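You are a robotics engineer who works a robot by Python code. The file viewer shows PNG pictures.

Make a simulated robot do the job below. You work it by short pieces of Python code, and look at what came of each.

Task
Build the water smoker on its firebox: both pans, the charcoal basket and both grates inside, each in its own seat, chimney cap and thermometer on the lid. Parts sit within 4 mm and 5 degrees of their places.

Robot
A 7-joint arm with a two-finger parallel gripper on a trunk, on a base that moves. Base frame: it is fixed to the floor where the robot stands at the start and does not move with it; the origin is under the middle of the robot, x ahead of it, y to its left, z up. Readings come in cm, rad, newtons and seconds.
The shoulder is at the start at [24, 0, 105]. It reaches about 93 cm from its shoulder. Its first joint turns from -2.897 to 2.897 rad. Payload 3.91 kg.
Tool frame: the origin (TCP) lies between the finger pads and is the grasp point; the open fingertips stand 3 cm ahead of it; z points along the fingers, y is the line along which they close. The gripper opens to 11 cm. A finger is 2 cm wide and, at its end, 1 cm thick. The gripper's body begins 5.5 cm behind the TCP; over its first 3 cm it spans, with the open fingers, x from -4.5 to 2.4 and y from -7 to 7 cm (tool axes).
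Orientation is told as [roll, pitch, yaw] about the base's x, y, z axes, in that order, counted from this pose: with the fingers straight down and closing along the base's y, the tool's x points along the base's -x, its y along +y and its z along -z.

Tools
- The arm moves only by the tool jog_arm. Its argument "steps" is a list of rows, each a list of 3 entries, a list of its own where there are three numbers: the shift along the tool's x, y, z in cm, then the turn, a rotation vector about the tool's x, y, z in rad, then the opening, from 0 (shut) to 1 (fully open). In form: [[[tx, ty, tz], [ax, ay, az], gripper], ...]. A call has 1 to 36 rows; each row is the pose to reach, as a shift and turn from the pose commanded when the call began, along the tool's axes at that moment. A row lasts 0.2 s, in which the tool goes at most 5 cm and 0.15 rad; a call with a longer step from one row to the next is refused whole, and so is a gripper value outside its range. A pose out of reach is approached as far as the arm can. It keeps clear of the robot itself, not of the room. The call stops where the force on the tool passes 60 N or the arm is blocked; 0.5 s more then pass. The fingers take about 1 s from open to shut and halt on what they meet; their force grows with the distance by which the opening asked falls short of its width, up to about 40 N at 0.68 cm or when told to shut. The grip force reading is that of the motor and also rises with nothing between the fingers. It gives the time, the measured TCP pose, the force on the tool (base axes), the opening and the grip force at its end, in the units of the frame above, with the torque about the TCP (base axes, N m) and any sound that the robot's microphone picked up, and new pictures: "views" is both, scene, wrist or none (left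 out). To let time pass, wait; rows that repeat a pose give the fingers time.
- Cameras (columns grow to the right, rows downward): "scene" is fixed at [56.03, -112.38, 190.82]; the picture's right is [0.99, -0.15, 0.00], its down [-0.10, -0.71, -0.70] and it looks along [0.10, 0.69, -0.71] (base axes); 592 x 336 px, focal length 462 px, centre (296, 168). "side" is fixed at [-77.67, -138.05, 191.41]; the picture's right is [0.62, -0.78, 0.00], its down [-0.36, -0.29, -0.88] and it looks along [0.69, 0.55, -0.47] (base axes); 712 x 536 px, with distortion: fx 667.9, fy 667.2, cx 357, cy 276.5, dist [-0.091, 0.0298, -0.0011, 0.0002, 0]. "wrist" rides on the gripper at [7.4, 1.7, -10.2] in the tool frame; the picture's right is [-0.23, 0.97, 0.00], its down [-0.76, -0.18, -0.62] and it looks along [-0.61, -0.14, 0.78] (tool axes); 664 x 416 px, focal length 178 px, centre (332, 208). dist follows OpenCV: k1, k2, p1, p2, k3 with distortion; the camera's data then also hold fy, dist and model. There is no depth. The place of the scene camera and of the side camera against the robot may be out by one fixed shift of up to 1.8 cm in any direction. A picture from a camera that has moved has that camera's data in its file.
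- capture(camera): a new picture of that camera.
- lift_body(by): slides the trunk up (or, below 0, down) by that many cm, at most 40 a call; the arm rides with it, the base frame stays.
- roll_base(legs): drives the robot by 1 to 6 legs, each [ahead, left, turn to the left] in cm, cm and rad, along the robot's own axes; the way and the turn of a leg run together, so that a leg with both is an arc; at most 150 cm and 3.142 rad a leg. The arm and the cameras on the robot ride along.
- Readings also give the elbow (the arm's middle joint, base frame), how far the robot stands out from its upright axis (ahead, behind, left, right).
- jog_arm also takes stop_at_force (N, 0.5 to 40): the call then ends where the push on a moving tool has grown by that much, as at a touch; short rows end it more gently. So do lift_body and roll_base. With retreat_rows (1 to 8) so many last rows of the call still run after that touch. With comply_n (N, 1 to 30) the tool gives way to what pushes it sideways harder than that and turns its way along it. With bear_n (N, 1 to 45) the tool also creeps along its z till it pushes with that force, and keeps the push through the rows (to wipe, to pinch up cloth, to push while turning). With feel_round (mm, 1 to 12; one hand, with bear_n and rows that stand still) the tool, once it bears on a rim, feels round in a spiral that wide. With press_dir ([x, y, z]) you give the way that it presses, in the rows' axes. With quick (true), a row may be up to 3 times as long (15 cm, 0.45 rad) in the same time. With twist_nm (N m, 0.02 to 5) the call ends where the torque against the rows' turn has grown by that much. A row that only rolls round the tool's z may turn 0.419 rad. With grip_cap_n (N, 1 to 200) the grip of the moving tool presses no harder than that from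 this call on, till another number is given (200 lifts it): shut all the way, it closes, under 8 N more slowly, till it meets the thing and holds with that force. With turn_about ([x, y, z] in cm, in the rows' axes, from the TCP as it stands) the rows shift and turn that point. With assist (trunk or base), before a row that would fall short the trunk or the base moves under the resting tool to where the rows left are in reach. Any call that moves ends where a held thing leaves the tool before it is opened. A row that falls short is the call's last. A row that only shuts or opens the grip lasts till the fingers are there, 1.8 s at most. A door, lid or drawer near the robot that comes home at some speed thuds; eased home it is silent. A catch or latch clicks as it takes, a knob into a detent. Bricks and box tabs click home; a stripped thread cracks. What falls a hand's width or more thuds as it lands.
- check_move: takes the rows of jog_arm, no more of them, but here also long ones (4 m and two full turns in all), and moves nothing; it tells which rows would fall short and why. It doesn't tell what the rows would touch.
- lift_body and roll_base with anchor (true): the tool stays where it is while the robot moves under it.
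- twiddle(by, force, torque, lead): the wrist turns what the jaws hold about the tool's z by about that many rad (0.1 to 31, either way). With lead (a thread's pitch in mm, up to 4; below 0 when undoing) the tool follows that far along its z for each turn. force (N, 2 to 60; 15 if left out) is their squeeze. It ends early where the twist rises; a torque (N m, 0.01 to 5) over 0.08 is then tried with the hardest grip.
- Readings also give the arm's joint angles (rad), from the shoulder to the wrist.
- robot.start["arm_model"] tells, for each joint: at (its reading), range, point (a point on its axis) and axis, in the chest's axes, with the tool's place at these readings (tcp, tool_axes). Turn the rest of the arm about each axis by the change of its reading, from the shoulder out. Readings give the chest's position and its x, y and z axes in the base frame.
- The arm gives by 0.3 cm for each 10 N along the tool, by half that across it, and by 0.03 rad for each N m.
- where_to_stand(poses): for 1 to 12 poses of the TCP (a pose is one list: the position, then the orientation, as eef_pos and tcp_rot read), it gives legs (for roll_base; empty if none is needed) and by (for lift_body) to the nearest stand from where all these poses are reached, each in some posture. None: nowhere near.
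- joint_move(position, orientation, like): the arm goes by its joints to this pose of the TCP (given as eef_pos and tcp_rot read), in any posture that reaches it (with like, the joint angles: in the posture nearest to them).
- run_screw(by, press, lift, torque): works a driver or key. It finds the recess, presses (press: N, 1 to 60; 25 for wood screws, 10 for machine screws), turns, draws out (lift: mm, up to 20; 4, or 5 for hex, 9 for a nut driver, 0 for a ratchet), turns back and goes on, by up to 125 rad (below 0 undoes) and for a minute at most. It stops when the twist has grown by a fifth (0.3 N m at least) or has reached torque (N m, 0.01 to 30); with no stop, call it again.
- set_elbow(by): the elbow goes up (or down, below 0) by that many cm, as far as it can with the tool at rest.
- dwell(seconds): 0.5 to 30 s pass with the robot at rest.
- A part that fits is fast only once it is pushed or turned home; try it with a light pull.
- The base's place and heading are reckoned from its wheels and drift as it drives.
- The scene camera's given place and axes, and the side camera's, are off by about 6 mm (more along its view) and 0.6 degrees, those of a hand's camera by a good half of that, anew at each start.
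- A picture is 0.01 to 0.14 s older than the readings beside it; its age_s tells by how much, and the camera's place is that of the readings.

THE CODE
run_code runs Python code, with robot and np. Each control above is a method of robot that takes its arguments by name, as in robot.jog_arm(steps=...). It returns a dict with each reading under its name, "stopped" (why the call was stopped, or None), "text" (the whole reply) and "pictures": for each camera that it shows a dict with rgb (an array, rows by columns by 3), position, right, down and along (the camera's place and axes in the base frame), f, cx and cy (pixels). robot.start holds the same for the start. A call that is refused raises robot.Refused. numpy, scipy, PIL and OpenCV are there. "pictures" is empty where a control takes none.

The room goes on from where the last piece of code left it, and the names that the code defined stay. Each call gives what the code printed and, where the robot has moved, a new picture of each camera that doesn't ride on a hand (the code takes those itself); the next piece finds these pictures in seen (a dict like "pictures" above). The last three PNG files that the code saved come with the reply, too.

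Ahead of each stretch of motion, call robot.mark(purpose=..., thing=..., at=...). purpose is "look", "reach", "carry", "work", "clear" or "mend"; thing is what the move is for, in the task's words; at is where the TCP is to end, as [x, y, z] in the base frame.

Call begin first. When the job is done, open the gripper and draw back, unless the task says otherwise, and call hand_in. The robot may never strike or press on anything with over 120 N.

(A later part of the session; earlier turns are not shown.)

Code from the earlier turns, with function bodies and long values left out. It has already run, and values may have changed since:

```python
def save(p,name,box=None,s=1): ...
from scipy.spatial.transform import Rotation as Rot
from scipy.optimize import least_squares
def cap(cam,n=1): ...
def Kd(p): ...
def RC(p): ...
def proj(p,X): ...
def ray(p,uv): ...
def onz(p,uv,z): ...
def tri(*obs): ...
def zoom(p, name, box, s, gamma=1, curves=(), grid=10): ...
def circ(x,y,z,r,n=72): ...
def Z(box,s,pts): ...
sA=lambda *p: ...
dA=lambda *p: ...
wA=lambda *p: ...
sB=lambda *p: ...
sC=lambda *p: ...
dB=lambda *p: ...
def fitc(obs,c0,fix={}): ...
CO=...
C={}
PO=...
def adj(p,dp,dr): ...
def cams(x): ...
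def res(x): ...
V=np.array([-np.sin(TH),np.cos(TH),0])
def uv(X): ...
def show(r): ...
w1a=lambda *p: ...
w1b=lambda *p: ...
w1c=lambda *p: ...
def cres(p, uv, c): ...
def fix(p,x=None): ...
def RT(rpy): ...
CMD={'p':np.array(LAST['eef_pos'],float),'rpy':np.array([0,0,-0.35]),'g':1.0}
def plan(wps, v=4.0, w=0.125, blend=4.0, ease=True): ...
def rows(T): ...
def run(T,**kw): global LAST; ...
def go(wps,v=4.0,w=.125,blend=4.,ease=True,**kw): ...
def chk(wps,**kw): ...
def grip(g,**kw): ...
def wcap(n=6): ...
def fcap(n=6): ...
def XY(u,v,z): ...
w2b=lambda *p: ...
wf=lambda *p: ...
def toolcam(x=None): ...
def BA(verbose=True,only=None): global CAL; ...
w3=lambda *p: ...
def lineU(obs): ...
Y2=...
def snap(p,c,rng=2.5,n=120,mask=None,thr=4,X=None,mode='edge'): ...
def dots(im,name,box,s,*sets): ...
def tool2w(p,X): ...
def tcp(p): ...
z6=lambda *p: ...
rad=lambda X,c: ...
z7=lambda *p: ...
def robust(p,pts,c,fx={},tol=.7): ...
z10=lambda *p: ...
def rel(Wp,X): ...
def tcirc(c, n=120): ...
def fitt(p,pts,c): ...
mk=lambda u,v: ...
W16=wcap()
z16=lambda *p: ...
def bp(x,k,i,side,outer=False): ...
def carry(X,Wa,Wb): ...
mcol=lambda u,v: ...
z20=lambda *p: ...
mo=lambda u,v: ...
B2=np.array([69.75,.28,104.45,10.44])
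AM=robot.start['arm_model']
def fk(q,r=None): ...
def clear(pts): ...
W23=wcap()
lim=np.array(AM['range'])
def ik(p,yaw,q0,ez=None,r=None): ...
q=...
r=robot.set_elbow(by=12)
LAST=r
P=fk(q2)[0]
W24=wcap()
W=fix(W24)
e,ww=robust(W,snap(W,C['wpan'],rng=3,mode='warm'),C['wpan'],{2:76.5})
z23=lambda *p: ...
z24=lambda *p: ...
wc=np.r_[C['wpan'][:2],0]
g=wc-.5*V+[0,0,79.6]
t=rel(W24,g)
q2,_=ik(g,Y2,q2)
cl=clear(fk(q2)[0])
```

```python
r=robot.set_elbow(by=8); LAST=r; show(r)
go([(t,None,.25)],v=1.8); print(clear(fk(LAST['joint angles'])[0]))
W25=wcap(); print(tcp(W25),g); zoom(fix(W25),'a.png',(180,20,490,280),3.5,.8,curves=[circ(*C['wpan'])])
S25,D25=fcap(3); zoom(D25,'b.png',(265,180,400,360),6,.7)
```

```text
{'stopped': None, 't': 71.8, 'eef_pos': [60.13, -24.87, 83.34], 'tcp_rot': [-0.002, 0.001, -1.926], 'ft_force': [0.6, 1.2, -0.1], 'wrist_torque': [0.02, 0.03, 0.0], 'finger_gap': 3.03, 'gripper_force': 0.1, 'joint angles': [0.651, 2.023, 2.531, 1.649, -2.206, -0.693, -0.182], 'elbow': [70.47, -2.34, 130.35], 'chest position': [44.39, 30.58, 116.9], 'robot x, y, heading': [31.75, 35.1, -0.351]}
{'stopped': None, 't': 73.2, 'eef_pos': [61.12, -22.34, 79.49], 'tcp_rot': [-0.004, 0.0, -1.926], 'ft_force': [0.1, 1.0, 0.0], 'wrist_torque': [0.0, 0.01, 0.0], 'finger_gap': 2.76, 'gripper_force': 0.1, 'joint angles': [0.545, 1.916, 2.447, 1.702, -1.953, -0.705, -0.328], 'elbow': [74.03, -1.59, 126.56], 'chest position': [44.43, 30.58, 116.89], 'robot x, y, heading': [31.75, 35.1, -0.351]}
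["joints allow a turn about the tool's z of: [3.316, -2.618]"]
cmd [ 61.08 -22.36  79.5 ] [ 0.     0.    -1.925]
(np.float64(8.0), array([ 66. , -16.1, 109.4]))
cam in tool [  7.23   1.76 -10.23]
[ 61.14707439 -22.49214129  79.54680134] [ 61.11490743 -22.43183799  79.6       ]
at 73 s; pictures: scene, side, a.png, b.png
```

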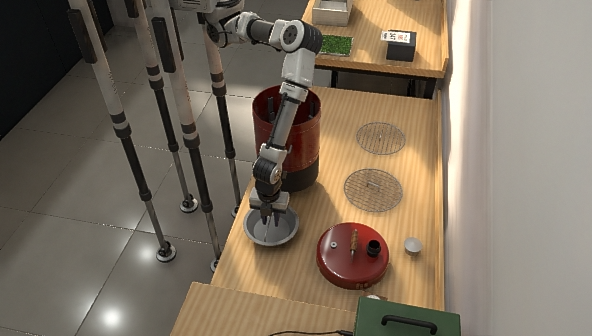

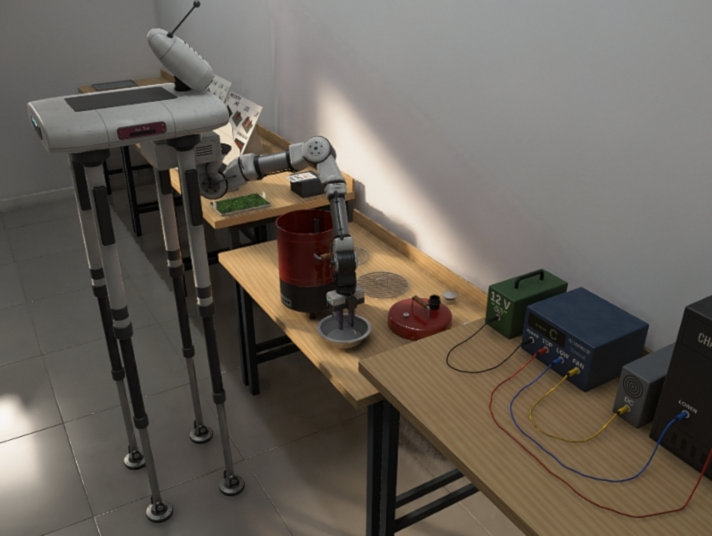

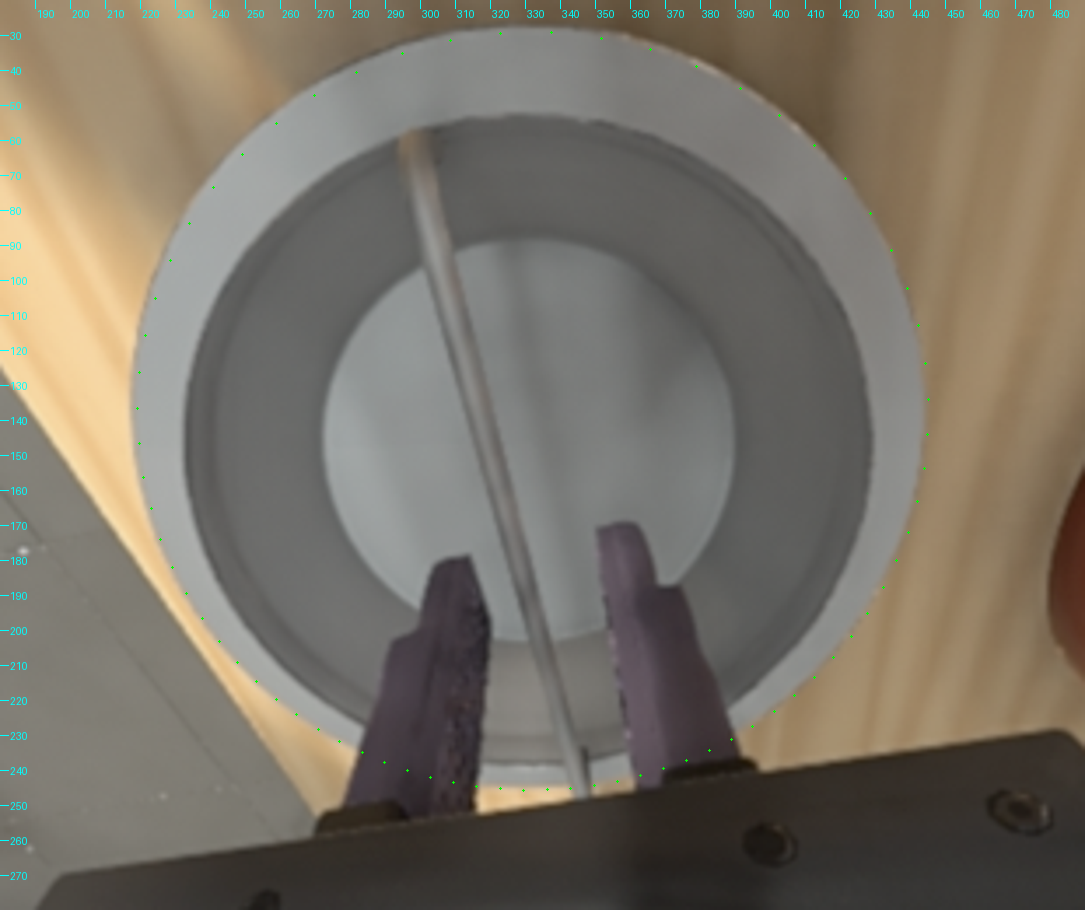

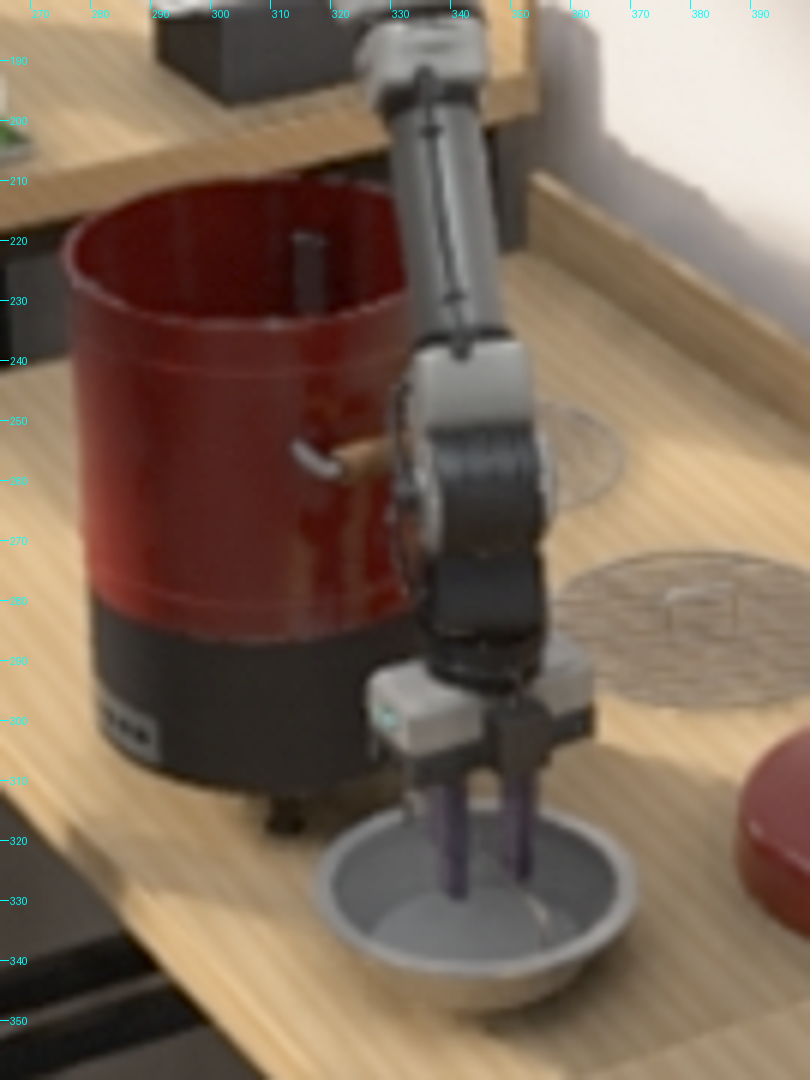

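```python
grip(0)
if .15<LAST['finger_gap']<1:
    W26=wcap(); W=fix(W26)
    e,ww=robust(W,snap(W,C['wpan'],rng=3.5,mask=lambda u,v:v<228 and not(278<u<392 and v>150),mode='warm'),C['wpan'],{3:8.7}); print(ww,fitt(W,e,ww[0])); off=ww[0][:3]-tcp(W26); print(off)
    B2[:2]=[69.75,.28]
    t=rel(W26,[*(B2[:2]-off[:2]),107.5]); p0=CMD['p'].copy()
    robot.mark(purpose='carry',thing='water pan',at=[69.6,-.2,95.2])
    wp=[(p0+[0,0,.8],None,None),(p0-2.8*V+[0,0,3.6],None,None),(np.r_[(p0-2.8*V)[:2],114.5],None,None),([*t[:2],114.5],None,None),(t,None,None)]
    chk(wp)
    go(wp,v=3.4,blend=[.4,1.5,8,2.5])
    W27=wcap(); W=fix(W27); print(tcp(W27))
    pc=np.r_[carry(ww[0][:3],W26,W27)[0],8.7]
    zoom(W,'a.png',(170,0,500,280),3.5,.7,curves=[circ(*pc),circ(*B2)])
```

```text
{'stopped': None, 't': 73.9, 'eef_pos': [61.12, -22.34, 79.48], 'tcp_rot': [-0.004, 0.0, -1.926], 'ft_force': [0.1, -0.5, 0.1], 'wrist_torque': [0.0, -0.04, 0.02], 'finger_gap': 0.39, 'gripper_force': 40.2, 'joint angles': [0.545, 1.916, 2.449, 1.702, -1.953, -0.705, -0.33], 'elbow': [73.72, -1.51, 126.54], 'chest position': [44.43, 30.58, 116.89], 'robot x, y, heading': [31.75, 35.1, -0.351]}
['mean force: [-0.14, -0.12, -0.05]', "joints allow a turn about the tool's z of: [3.316, -2.618]"]
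cmd [ 61.08 -22.36  79.5 ] [ 0.     0.    -1.925]
cam in tool [  7.23   1.76 -10.24]
(array([ 61.39, -21.93,  76.58,   8.7 ]), 0.25) (array([ 6.1379e+01, -2.1914e+01,  7.6574e+01, -6.0000e-03, -1.0000e-03]), 0.22)
[ 0.24292561  0.56214129 -2.96680134]
19 every row is in reach
{'stopped': None, 't': 78.8, 'eef_pos': [69.56, 0.05, 107.43], 'tcp_rot': [-0.004, 0.0, -1.926], 'ft_force': [-0.1, 0.2, -3.1], 'wrist_torque': [-0.03, 0.0, 0.01], 'finger_gap': 0.41, 'gripper_force': 39.9, 'joint angles': [-0.545, 1.805, 1.293, 2.381, -1.932, -1.585, -0.297], 'elbow': [88.64, 30.28, 126.47], 'chest position': [44.44, 30.57, 116.85], 'robot x, y, heading': [31.75, 35.1, -0.351]}
["joints allow a turn about the tool's z of: [3.316, -2.793]"]
cmd [ 69.44  -0.15 107.45] [ 0.     0.    -1.925]
cam in tool [  7.07   1.77 -10.33]
[ 69.54707439  -0.25214129 107.58680134]
at 79 s; pictures: scene, side, a.png
```

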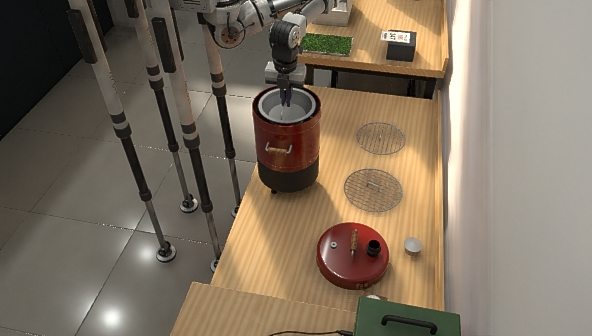

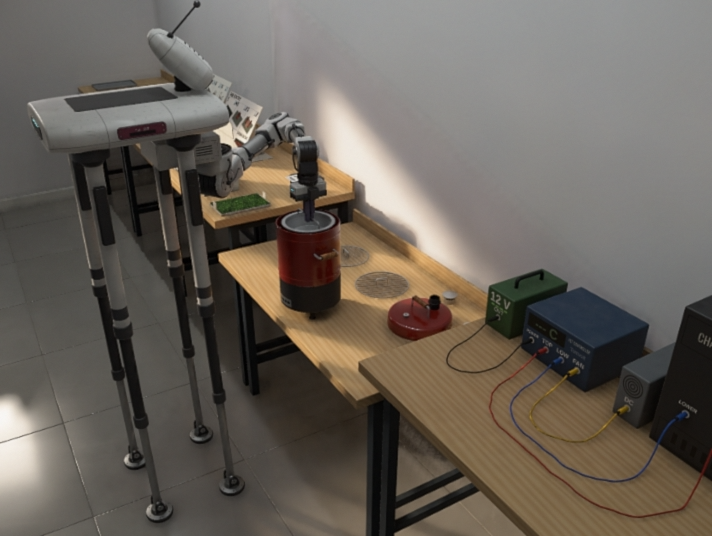

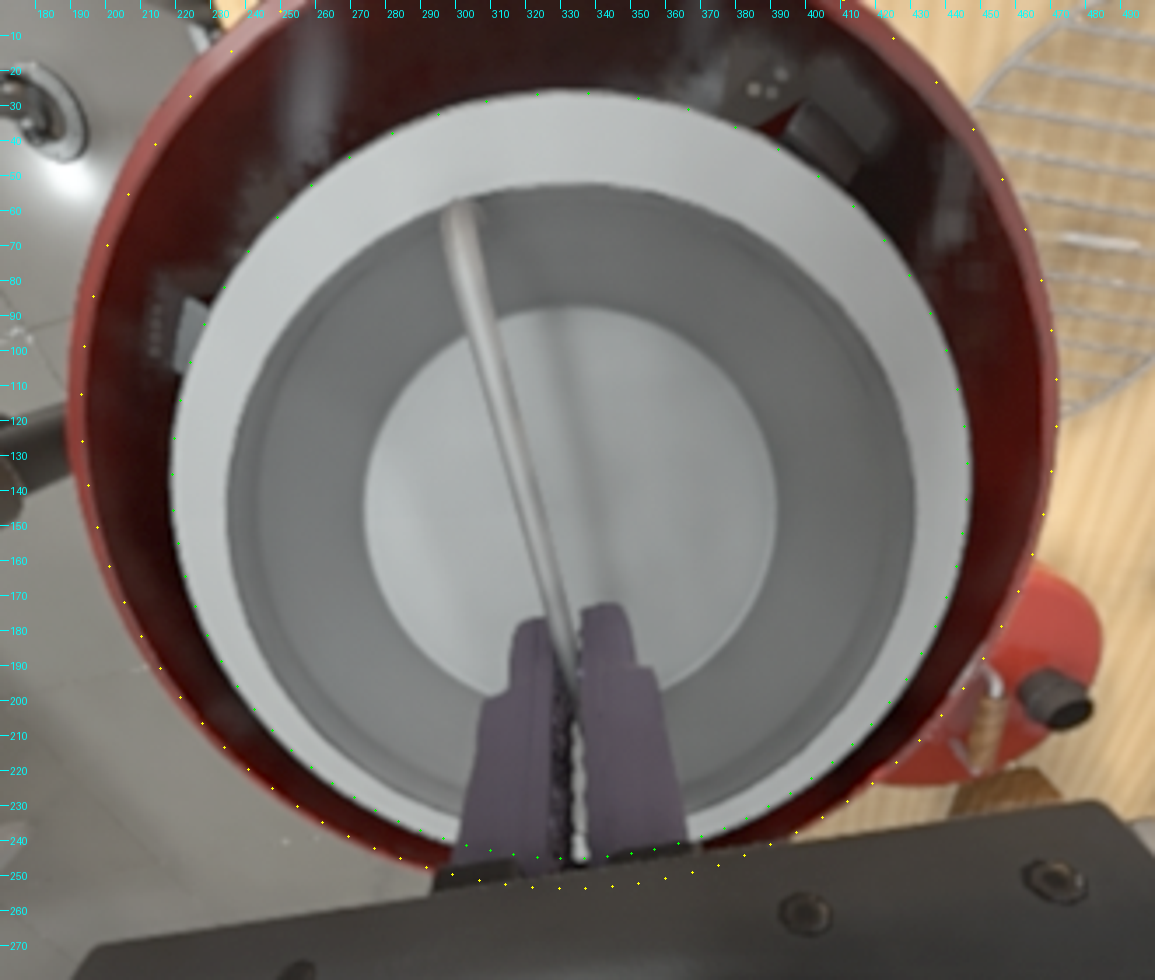

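```python
mk=lambda u,v:v<238 and not(290<u<375 and v>150)
e,pp=robust(W,snap(W,pc,rng=3,mask=mk,mode='down'),pc,{2:pc[2]}); print('pan',pp,fitt(W,e,pp[0]))
def barrel_in(W,c=None,mask=mk,rng=4):
    c=np.array([69.7,.3,104.5,10.15]) if c is None else c
    ei,bi=robust(W,snap(W,c,rng=(-rng,rng*.6),n=200,mask=mask,mode='warm',thr=8),c,{2:104.5}); 
    ei,bi=robust(W,snap(W,bi[0],rng=1.5,n=200,mask=mask,mode='warm',thr=8),bi[0],{2:104.5}); return ei,bi
ei,bi=barrel_in(W); print('barrel inner',bi,len(ei))
eo,bo=robust(W,snap(W,bi[0]+[0,0,0,.35],rng=2,n=200,mask=lambda u,v:mk(u,v) and not(u>415 and v>158),mode='up'),bi[0],{2:104.5}); print('outer',bo,fitt(W,eo,bo[0]))
box=(170,0,500,280); dots(zoom(W,'a.png',box,3.5,.7),'a.png',box,3.5,e,ei,eo)
d=(bi[0][:2]+bo[0][:2])/2-pp[0][:2]; print(d)
if np.linalg.norm(d)<.5:
    xy=CMD['p'][:2]+d
    go([([*xy,105.5],None,None),([*xy,99.6],None,None)],v=1.8,blend=1)
    W28=wcap(); W=fix(W28); print(tcp(W28))
    zoom(W,'b.png',(130,0,540,280),3.5,.6)
```

```text
pan (array([ 69.78,   0.26, 104.62,   8.75]), 0.21) (array([ 6.97920e+01,  2.69000e-01,  1.04618e+02, -5.00000e-03,
        3.00000e-03]), 0.18)
barrel inner (array([ 69.7 ,   0.41, 104.5 ,  10.24]), 0.36) 90
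outer (array([ 69.69,   0.38, 104.5 ,  10.53]), 0.23) (array([ 6.96180e+01,  3.23000e-01,  1.04523e+02,  7.00000e-03,
       -1.00000e-02]), 0.2)
[-0.085  0.135]
{'stopped': None, 't': 80.5, 'eef_pos': [69.37, -0.07, 99.78], 'tcp_rot': [0.001, 0.0, -1.927], 'ft_force': [-0.4, 0.6, -2.5], 'wrist_torque': [-0.05, 0.0, -0.02], 'finger_gap': 0.41, 'gripper_force': 39.2, 'joint angles': [-0.529, 1.73, 1.515, 2.44, -1.717, -1.485, -0.333], 'elbow': [89.49, 29.82, 122.88], 'chest position': [44.44, 30.57, 116.85], 'robot x, y, heading': [31.75, 35.1, -0.351]}
["joints allow a turn about the tool's z of: [3.316, -2.793]"]
cmd [ 6.936e+01 -1.000e-02  9.960e+01] [ 0.     0.    -1.925]
cam in tool [  7.32   1.8  -10.18]
[69.46842044 -0.14569313 99.78832509]
at 80 s; pictures: scene, side, a.png, b.png
```

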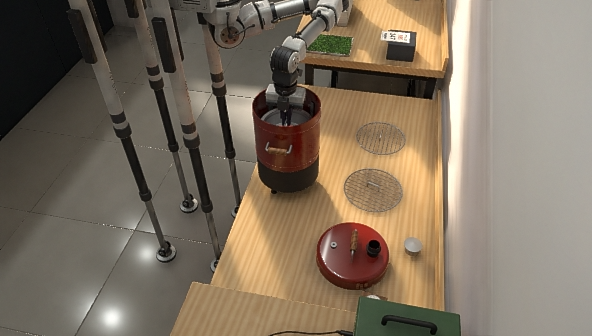

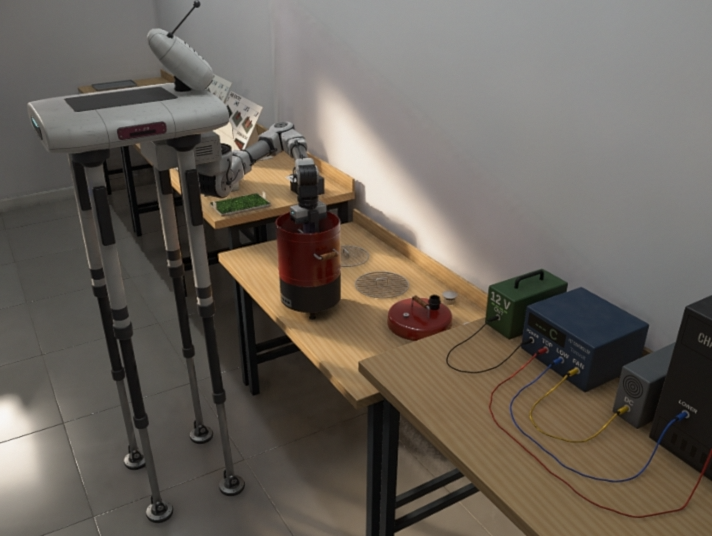

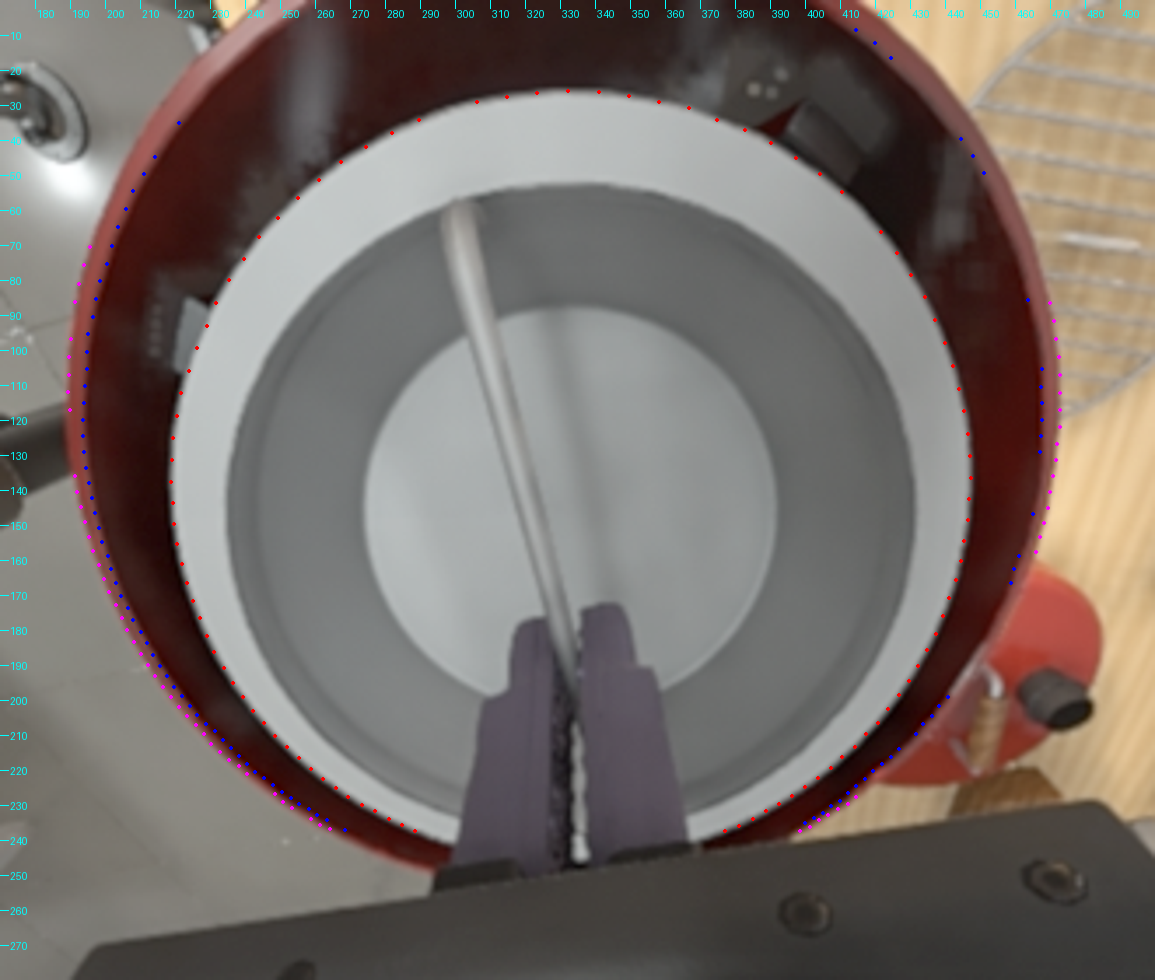

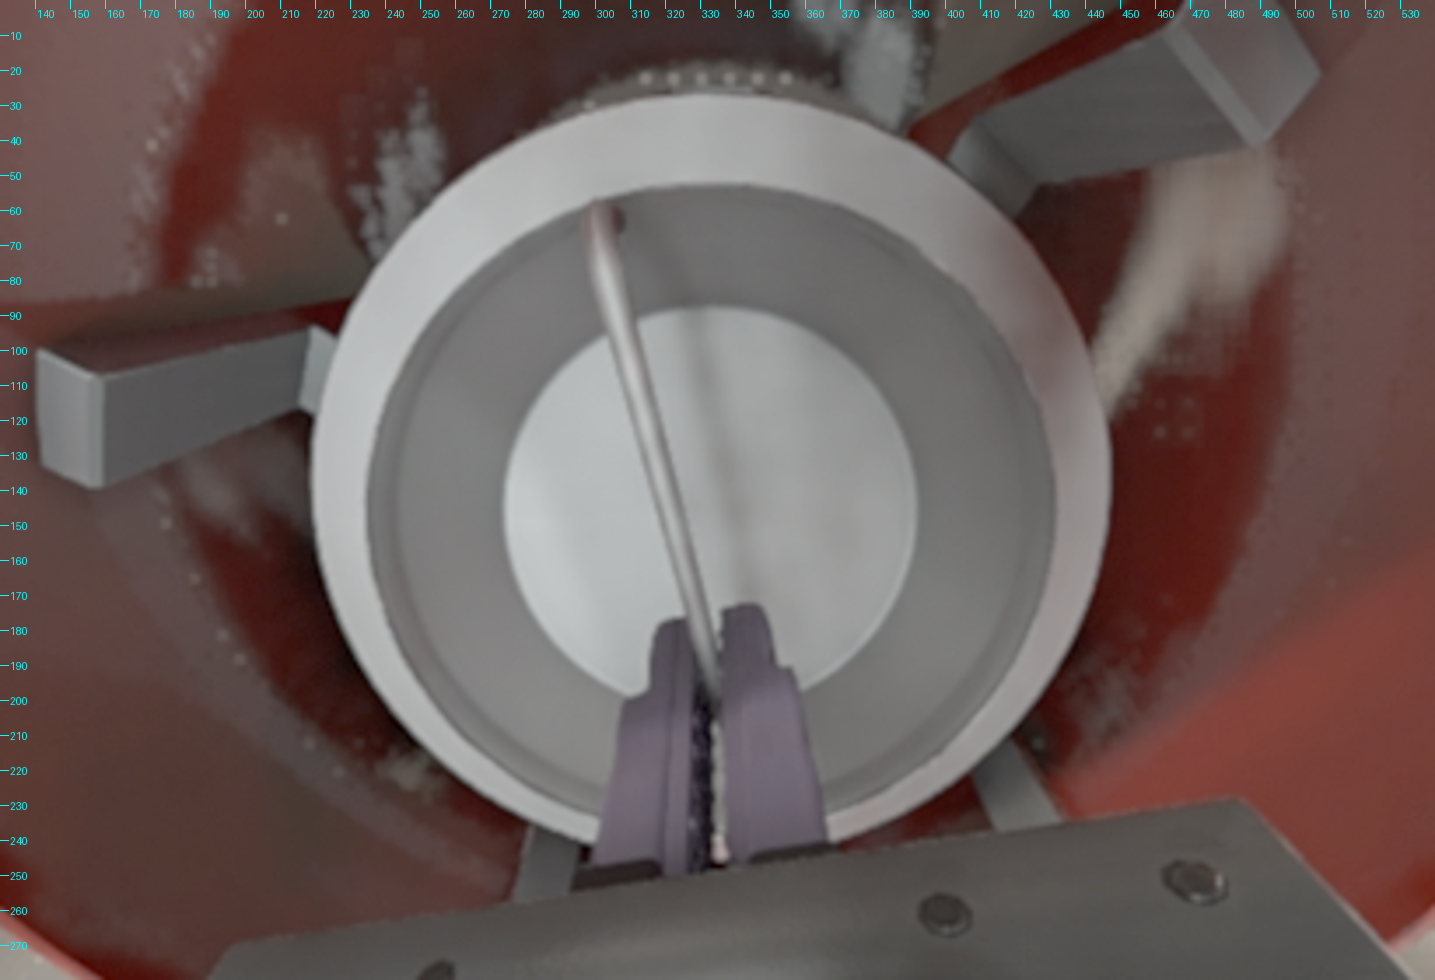

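```python
z28=lambda *p:Z((130,0),3.5,p)
def bpt(c,k,z,r,s,w=.85):
    a=c[2]+k*np.pi/2; return np.array([c[0]+r*np.cos(a)-s*w*np.sin(a),c[1]+r*np.sin(a)+s*w*np.cos(a),z])
ob=[(1,0,0,-1,(103,376)),(1,0,0,1,(104,487)),(1,0,1,-1,(37,348)),(1,0,1,1,(40,463)),(1,1,0,-1,(312,324)),(1,1,0,1,(297,405)),(0,0,0,1,(1160,27)),(0,0,0,-1,(1256,148)),(0,0,1,-1,(1322,73)),(0,1,0,1,(975,118)),(0,1,0,-1,(1040,184))]
ed=[(2,-1,(521,860)),(2,1,(582,855)),(3,-1,(985,805)),(3,1,(1040,782))]
def res(x):
    e=[proj(W,bpt(x,k,x[3+i],x[5+o],s,x[7]))[0]-z28(q)[0] for k,i,o,s,q in ob]
    for k,s,q in ed:
        a,b=proj(W,[bpt(x,k,96,x[5],s,x[7]),bpt(x,k,100,x[5],s,x[7])]); t=(b-a)/np.linalg.norm(b-a); d=z28(q)[0]-a; e.append([d[0]*t[1]-d[1]*t[0]])
    e.append([(x[6]-10.2)*30]); return np.concatenate(e)
r=least_squares(res,[69.7,.35,.44,100.9,95.4,9.5,10.2,.85],loss='soft_l1');print(r.x.round(2),np.abs(r.fun).mean()); BR2=r.x
pc=np.r_[carry(pp[0][:3],W27,W28)[0],8.75]; print(pc)
d=r.x[:2]-pc[:2]; print(d)
```

```text
[ 69.69   0.43   0.44 101.07  95.7    9.54  10.2    0.81] 0.48610714854056425
[69.71576038  0.36104228 96.82176219  8.75      ]
[-0.02748287  0.06649948]
at 80 s; pictures: none, as the robot has not moved
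```

```python
xy=CMD['p'][:2]+[-.02,.03]
go([([*xy,94.4],None,None)],v=.42,stop_at_force=5.5)
W29=wcap(); W=fix(W29); print(tcp(W29)); zoom(W,'b.png',(130,0,540,280),3.5,.6)
S29,D29=fcap(3); zoom(S29,'a.png',(235,40,345,195),6,.7)
```

```text
RESYNC
{'stopped': "stopped in row 14: the force on the tool changed by as much as was asked; the commanded pose now lies on the row's line, as far along as the tool got", 't': 83.8, 'eef_pos': [69.29, 0.02, 95.39], 'tcp_rot': [-0.001, 0.0, -1.925], 'ft_force': [0.5, 0.1, -2.1], 'wrist_torque': [0.01, -0.01, 0.01], 'finger_gap': 0.41, 'gripper_force': 40.2, 'joint angles': [-0.513, 1.686, 1.648, 2.447, -1.587, -1.433, -0.353], 'elbow': [89.89, 29.46, 120.72], 'chest position': [44.43, 30.58, 116.89], 'robot x, y, heading': [31.75, 35.1, -0.351]}
["joints allow a turn about the tool's z of: [3.316, -2.618]", "stopped in row 14: the force on the tool changed by as much as was asked; the commanded pose now lies on the row's line, as far along as the tool got"]
cmd [6.929e+01 2.000e-02 9.539e+01] [ 0.     0.    -1.925]
cam in tool [  7.26   1.84 -10.19]
[69.40198273 -0.12688886 95.41168508]
at 84 s; pictures: scene, side, b.png, a.png
```

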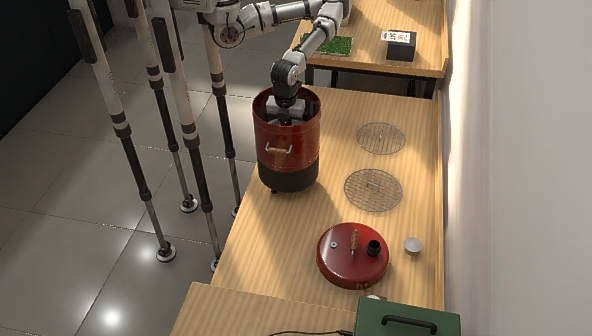

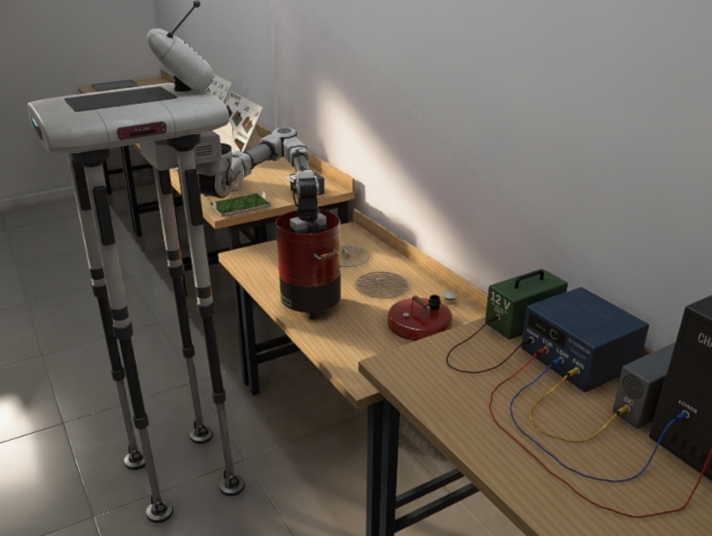

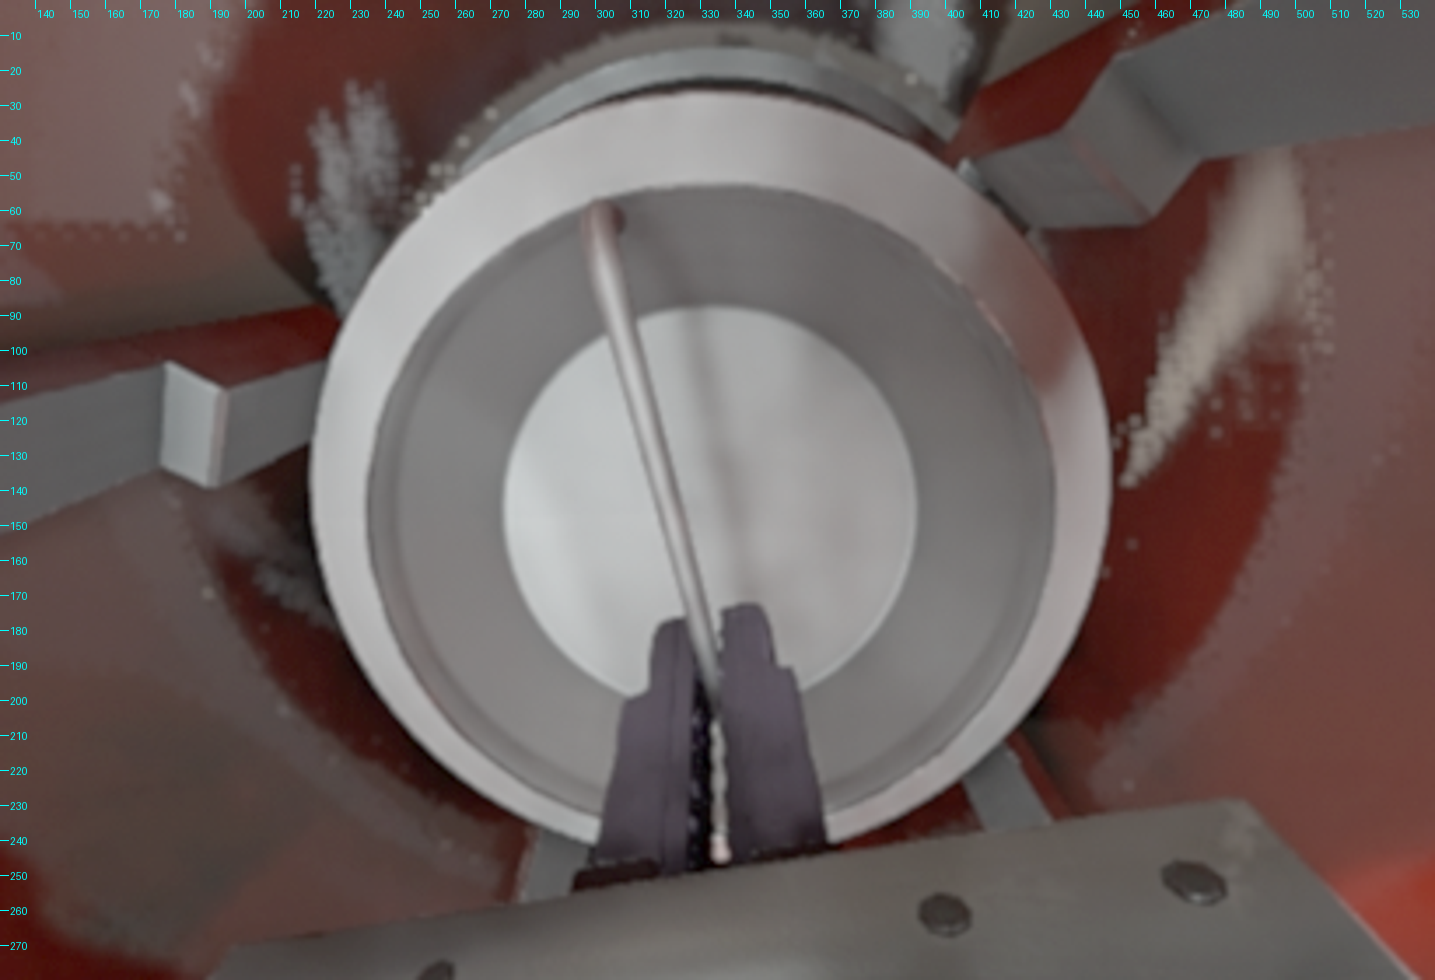

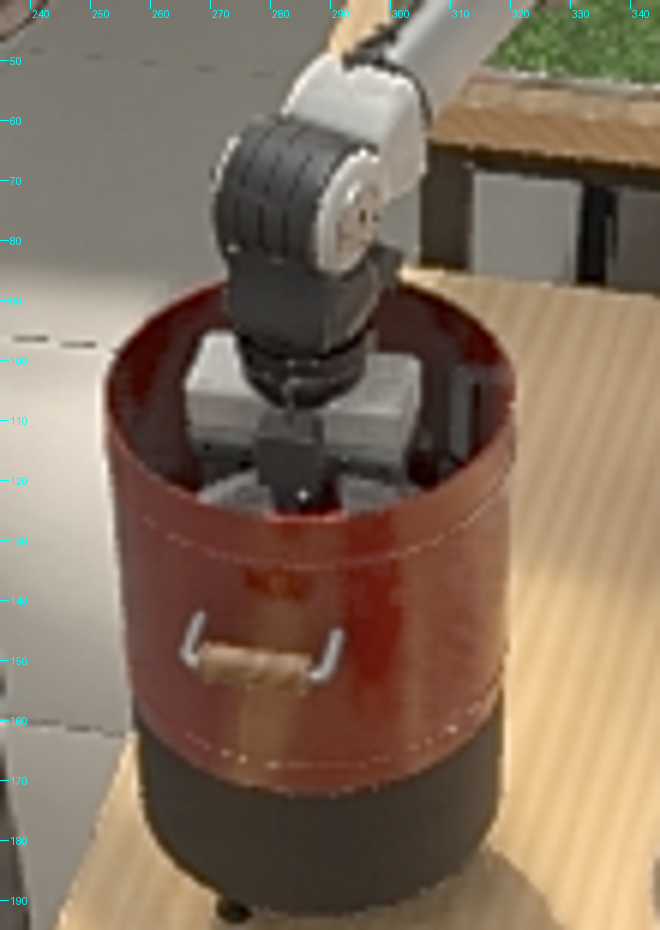

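```python
robot.mark(purpose='clear',thing='water pan',at=[69.3,0,110.])
run(np.array([np.r_[CMD['p']-[0,0,.1],CMD['rpy'],0],np.r_[CMD['p']-[0,0,.1],CMD['rpy'],.28]]))
go([([*CMD['p'][:2],110],None,None)],v=4)
W30=wcap(); W=fix(W30)
mk2=lambda u,v:v<238 and not(275<u<395 and v>160)
ei,bi=barrel_in(W,np.array([69.7,.4,104.5,10.22]),mk2,3); print('barrel',bi)
e,pp=robust(W,snap(W,[69.7,.4,92.4,8.74],rng=3,mask=mk2,mode='down'),[69.7,.4,92.4,8.74],{3:8.75}); print('pan',pp,fitt(W,e,pp[0]))
zoom(W,'a.png',(190,0,480,260),4,.6,curves=[circ(*pp[0]),circ(*bi[0])])
a=onz(fix(W16),Z((375,80),8,[(566,95),(419,825)]),72.75); d=a[1]-a[0]; yg1=np.arctan2(d[1],d[0]); print(yg1)
g=C['g1'][:2]
robot.mark(purpose='reach',thing='lower grate',at=[float(g[0]),float(g[1]),76.1])
go([(XY(19,17,110.5),None,None),([*g,97],yg1,None),([*g,80.5],yg1,None)],blend=[8,8])
W31=wcap(); W=fix(W31); print(tcp(W31))
e,gg=robust(W,snap(W,C['g1'],rng=5,mask=mk2,mode='ridge'),C['g1'],{3:9.12}); print('g1',gg)
box=(200,20,470,260); dots(zoom(W,'b.png',box,4,.8),'b.png',box,4,e)
```

```text
{'stopped': None, 't': 84.7, 'eef_pos': [69.3, 0.01, 95.41], 'tcp_rot': [-0.001, -0.002, -1.925], 'ft_force': [-0.8, 0.0, 0.0], 'wrist_torque': [-0.01, 0.0, -0.01], 'finger_gap': 3.09, 'gripper_force': 0.1, 'joint angles': [-0.513, 1.684, 1.648, 2.445, -1.587, -1.433, -0.351], 'elbow': [89.89, 29.46, 120.72], 'chest position': [44.43, 30.58, 116.89], 'robot x, y, heading': [31.75, 35.1, -0.351]}
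["joints allow a turn about the tool's z of: [3.316, -2.618]"]
cmd [6.929e+01 2.000e-02 9.529e+01] [ 0.     0.    -1.925]
{'stopped': None, 't': 86.4, 'eef_pos': [69.34, 0.08, 110.14], 'tcp_rot': [-0.001, -0.002, -1.925], 'ft_force': [-0.4, 0.7, -0.3], 'wrist_torque': [0.02, -0.03, 0.01], 'finger_gap': 3.09, 'gripper_force': 0.0, 'joint angles': [-0.546, 1.831, 1.222, 2.358, -2.0, -1.621, -0.293], 'elbow': [88.38, 30.58, 127.28], 'chest position': [44.44, 30.57, 116.89], 'robot x, y, heading': [31.75, 35.1, -0.351]}
["joints allow a turn about the tool's z of: [3.316, -2.793]"]
cmd [6.929e+01 2.000e-02 1.100e+02] [ 0.     0.    -1.925]
cam in tool [  7.16   1.76 -10.19]
barrel (array([ 69.69,   0.42, 104.5 ,  10.19]), 0.31)
pan (array([69.53,  0.45, 92.37,  8.75]), 0.23) (array([ 6.9518e+01,  4.8400e-01,  9.2356e+01, -3.2000e-02,  5.0000e-03]), 0.21)
-1.993943158661312
{'stopped': None, 't': 90.3, 'eef_pos': [107.5, 15.41, 80.77], 'tcp_rot': [-0.001, 0.001, -1.989], 'ft_force': [-0.3, -0.8, 0.8], 'wrist_torque': [-0.03, 0.01, 0.04], 'finger_gap': 3.09, 'gripper_force': 0.0, 'joint angles': [-0.922, 1.33, 1.726, 1.517, -1.335, -1.41, 1.005], 'elbow': [85.11, 43.0, 107.87], 'chest position': [44.44, 30.58, 116.89], 'robot x, y, heading': [31.75, 35.1, -0.351]}
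["joints allow a turn about the tool's z of: [1.92, -4.538]"]
cmd [107.54  15.45  80.5 ] [ 0.     0.    -1.994]
cam in tool [  7.49   1.88 -10.06]
[107.74058059  15.44999143  80.66433017]
g1 (array([107.63,  15.53,  72.66,   9.12]), 0.17)
at 90 s; pictures: scene, side, a.png, b.png
```

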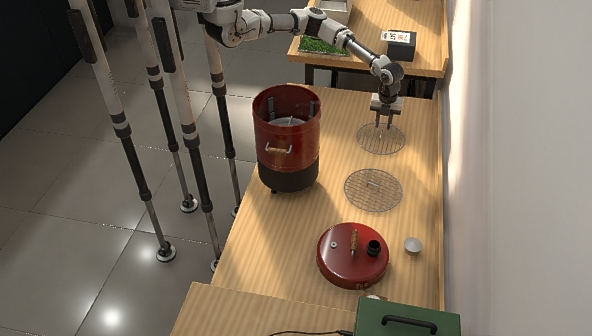

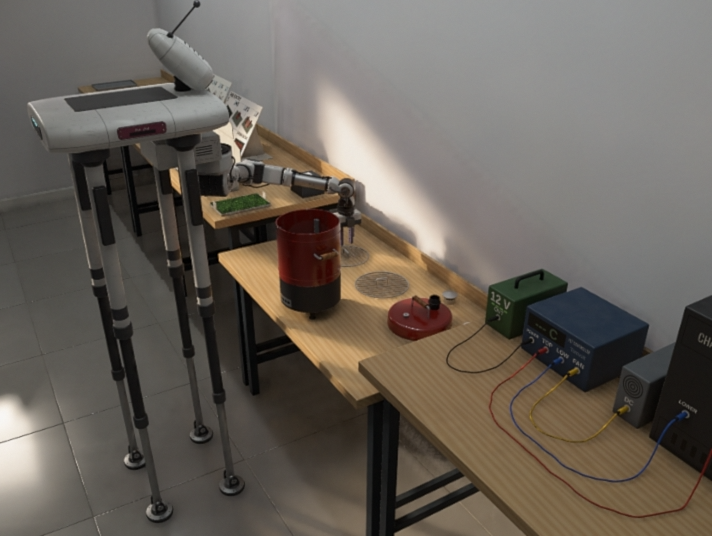

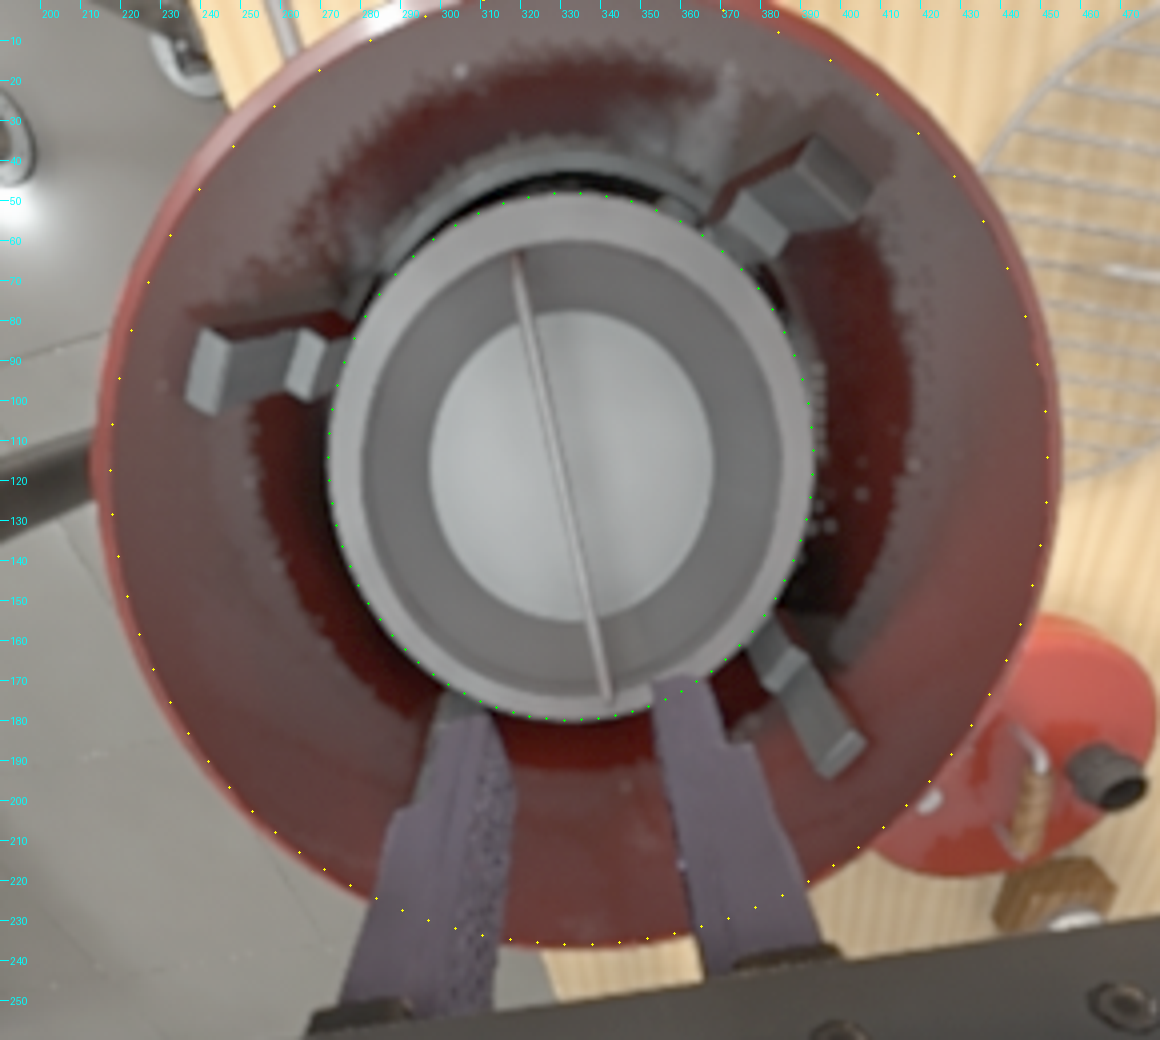

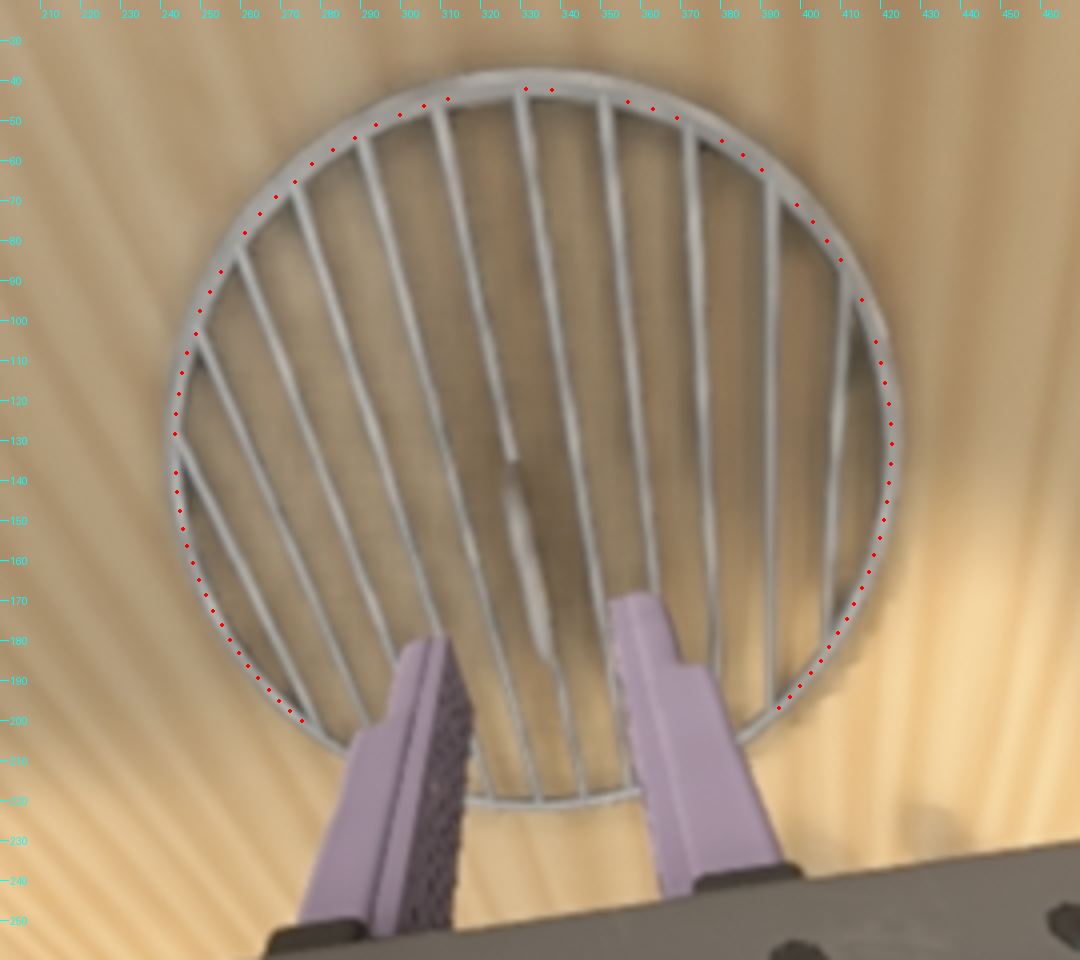

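```python
a=onz(W,Z((200,20),4,[(436,110),(582,790)]),72.75); d=a[1]-a[0]; ya=np.arctan2(d[1],d[0]); print(ya,a.mean(0))
t=rel(W31,[107.64,15.56,76.15]); yc=CMD['rpy'][2]+ya-LAST['tcp_rot'][2]
go([(t,yc,.25)],v=1.6)
W32=wcap(); W=fix(W32); print(tcp(W32))
e,gg=robust(W,snap(W,gg[0],rng=5,mask=mk2,mode='ridge'),gg[0],{3:9.12}); print('g1',gg,len(e))
if gg[1]<.5 and len(e)>50 and np.linalg.norm(gg[0][:2]-tcp(W32)[:2])<.4 and abs(LAST['ft_force'][2])<3:
    grip(0)
    if .15<LAST['finger_gap']<1:
        BCEN=np.array([69.69,.41]); off=gg[0][:3]-tcp(W32); print(off)
        t=rel(W32,[*BCEN,107.5]); p0=CMD['p'].copy()
        robot.mark(purpose='carry',thing='lower grate',at=[69.7,.4,99.3])
        wp=[([*p0[:2],98],None,None),(XY(19,17,112),None,None),([*t[:2],112],None,None),(t,None,None)]
        go(wp,v=3.8,blend=[8,7,2])
        W33=wcap(); W=fix(W33); print(tcp(W33))
        pc=np.r_[carry(gg[0][:3],W32,W33)[0],9.12]
        zoom(W,'a.png',(170,0,500,280),3.5,.7,curves=[circ(*pc),circ(*BCEN,104.5,10.2)])
else: zoom(W,'a.png',(170,0,500,280),3.5,.7)
```

```text
-2.007704292505714 [107.7393516   15.78194368  72.75      ]
{'stopped': None, 't': 91.8, 'eef_pos': [107.64, 15.51, 76.21], 'tcp_rot': [-0.003, 0.001, -2.012], 'ft_force': [0.1, 0.5, -0.5], 'wrist_torque': [0.02, -0.01, -0.02], 'finger_gap': 2.81, 'gripper_force': 0.0, 'joint angles': [-0.906, 1.264, 1.763, 1.452, -1.283, -1.354, 1.054], 'elbow': [84.62, 42.15, 105.47], 'chest position': [44.43, 30.58, 116.89], 'robot x, y, heading': [31.75, 35.1, -0.351]}
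["joints allow a turn about the tool's z of: [1.92, -4.538]"]
cmd [107.44  15.56  75.99] [ 0.     0.    -2.013]
cam in tool [  7.18   1.74 -10.1 ]
[107.61471305  15.32443355  76.13773084]
g1 (array([107.5 ,  15.37,  72.66,   9.12]), 0.21) 76
{'stopped': None, 't': 92.7, 'eef_pos': [107.64, 15.51, 76.21], 'tcp_rot': [-0.003, 0.001, -2.012], 'ft_force': [-0.5, 0.4, -0.2], 'wrist_torque': [0.01, 0.01, 0.0], 'finger_gap': 0.38, 'gripper_force': 39.6, 'joint angles': [-0.906, 1.264, 1.763, 1.452, -1.283, -1.354, 1.054], 'elbow': [84.62, 42.15, 105.47], 'chest position': [44.43, 30.58, 116.89], 'robot x, y, heading': [31.75, 35.1, -0.351]}
['mean force: [-0.14, -0.03, 0.2]', "joints allow a turn about the tool's z of: [1.92, -4.538]"]
cmd [107.44  15.56  75.99] [ 0.     0.    -2.013]
[-0.11471305  0.04556645 -3.47773084]
{'stopped': None, 't': 97.3, 'eef_pos': [69.47, 0.61, 107.42], 'tcp_rot': [-0.004, 0.002, -2.013], 'ft_force': [-0.4, -0.5, -1.3], 'wrist_torque': [-0.03, -0.03, 0.0], 'finger_gap': 0.39, 'gripper_force': 40.0, 'joint angles': [-0.59, 1.883, 1.316, 2.403, -1.97, -1.506, -0.176], 'elbow': [87.76, 31.8, 129.07], 'chest position': [44.43, 30.56, 116.87], 'robot x, y, heading': [31.75, 35.1, -0.351]}
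["joints allow a turn about the tool's z of: [3.316, -2.967]"]
cmd [ 69.52   0.64 107.35] [ 0.     0.    -2.013]
cam in tool [  7.37   1.82 -10.16]
[ 69.60396659   0.56266535 107.41210168]
at 97 s; pictures: scene, side, a.png
```

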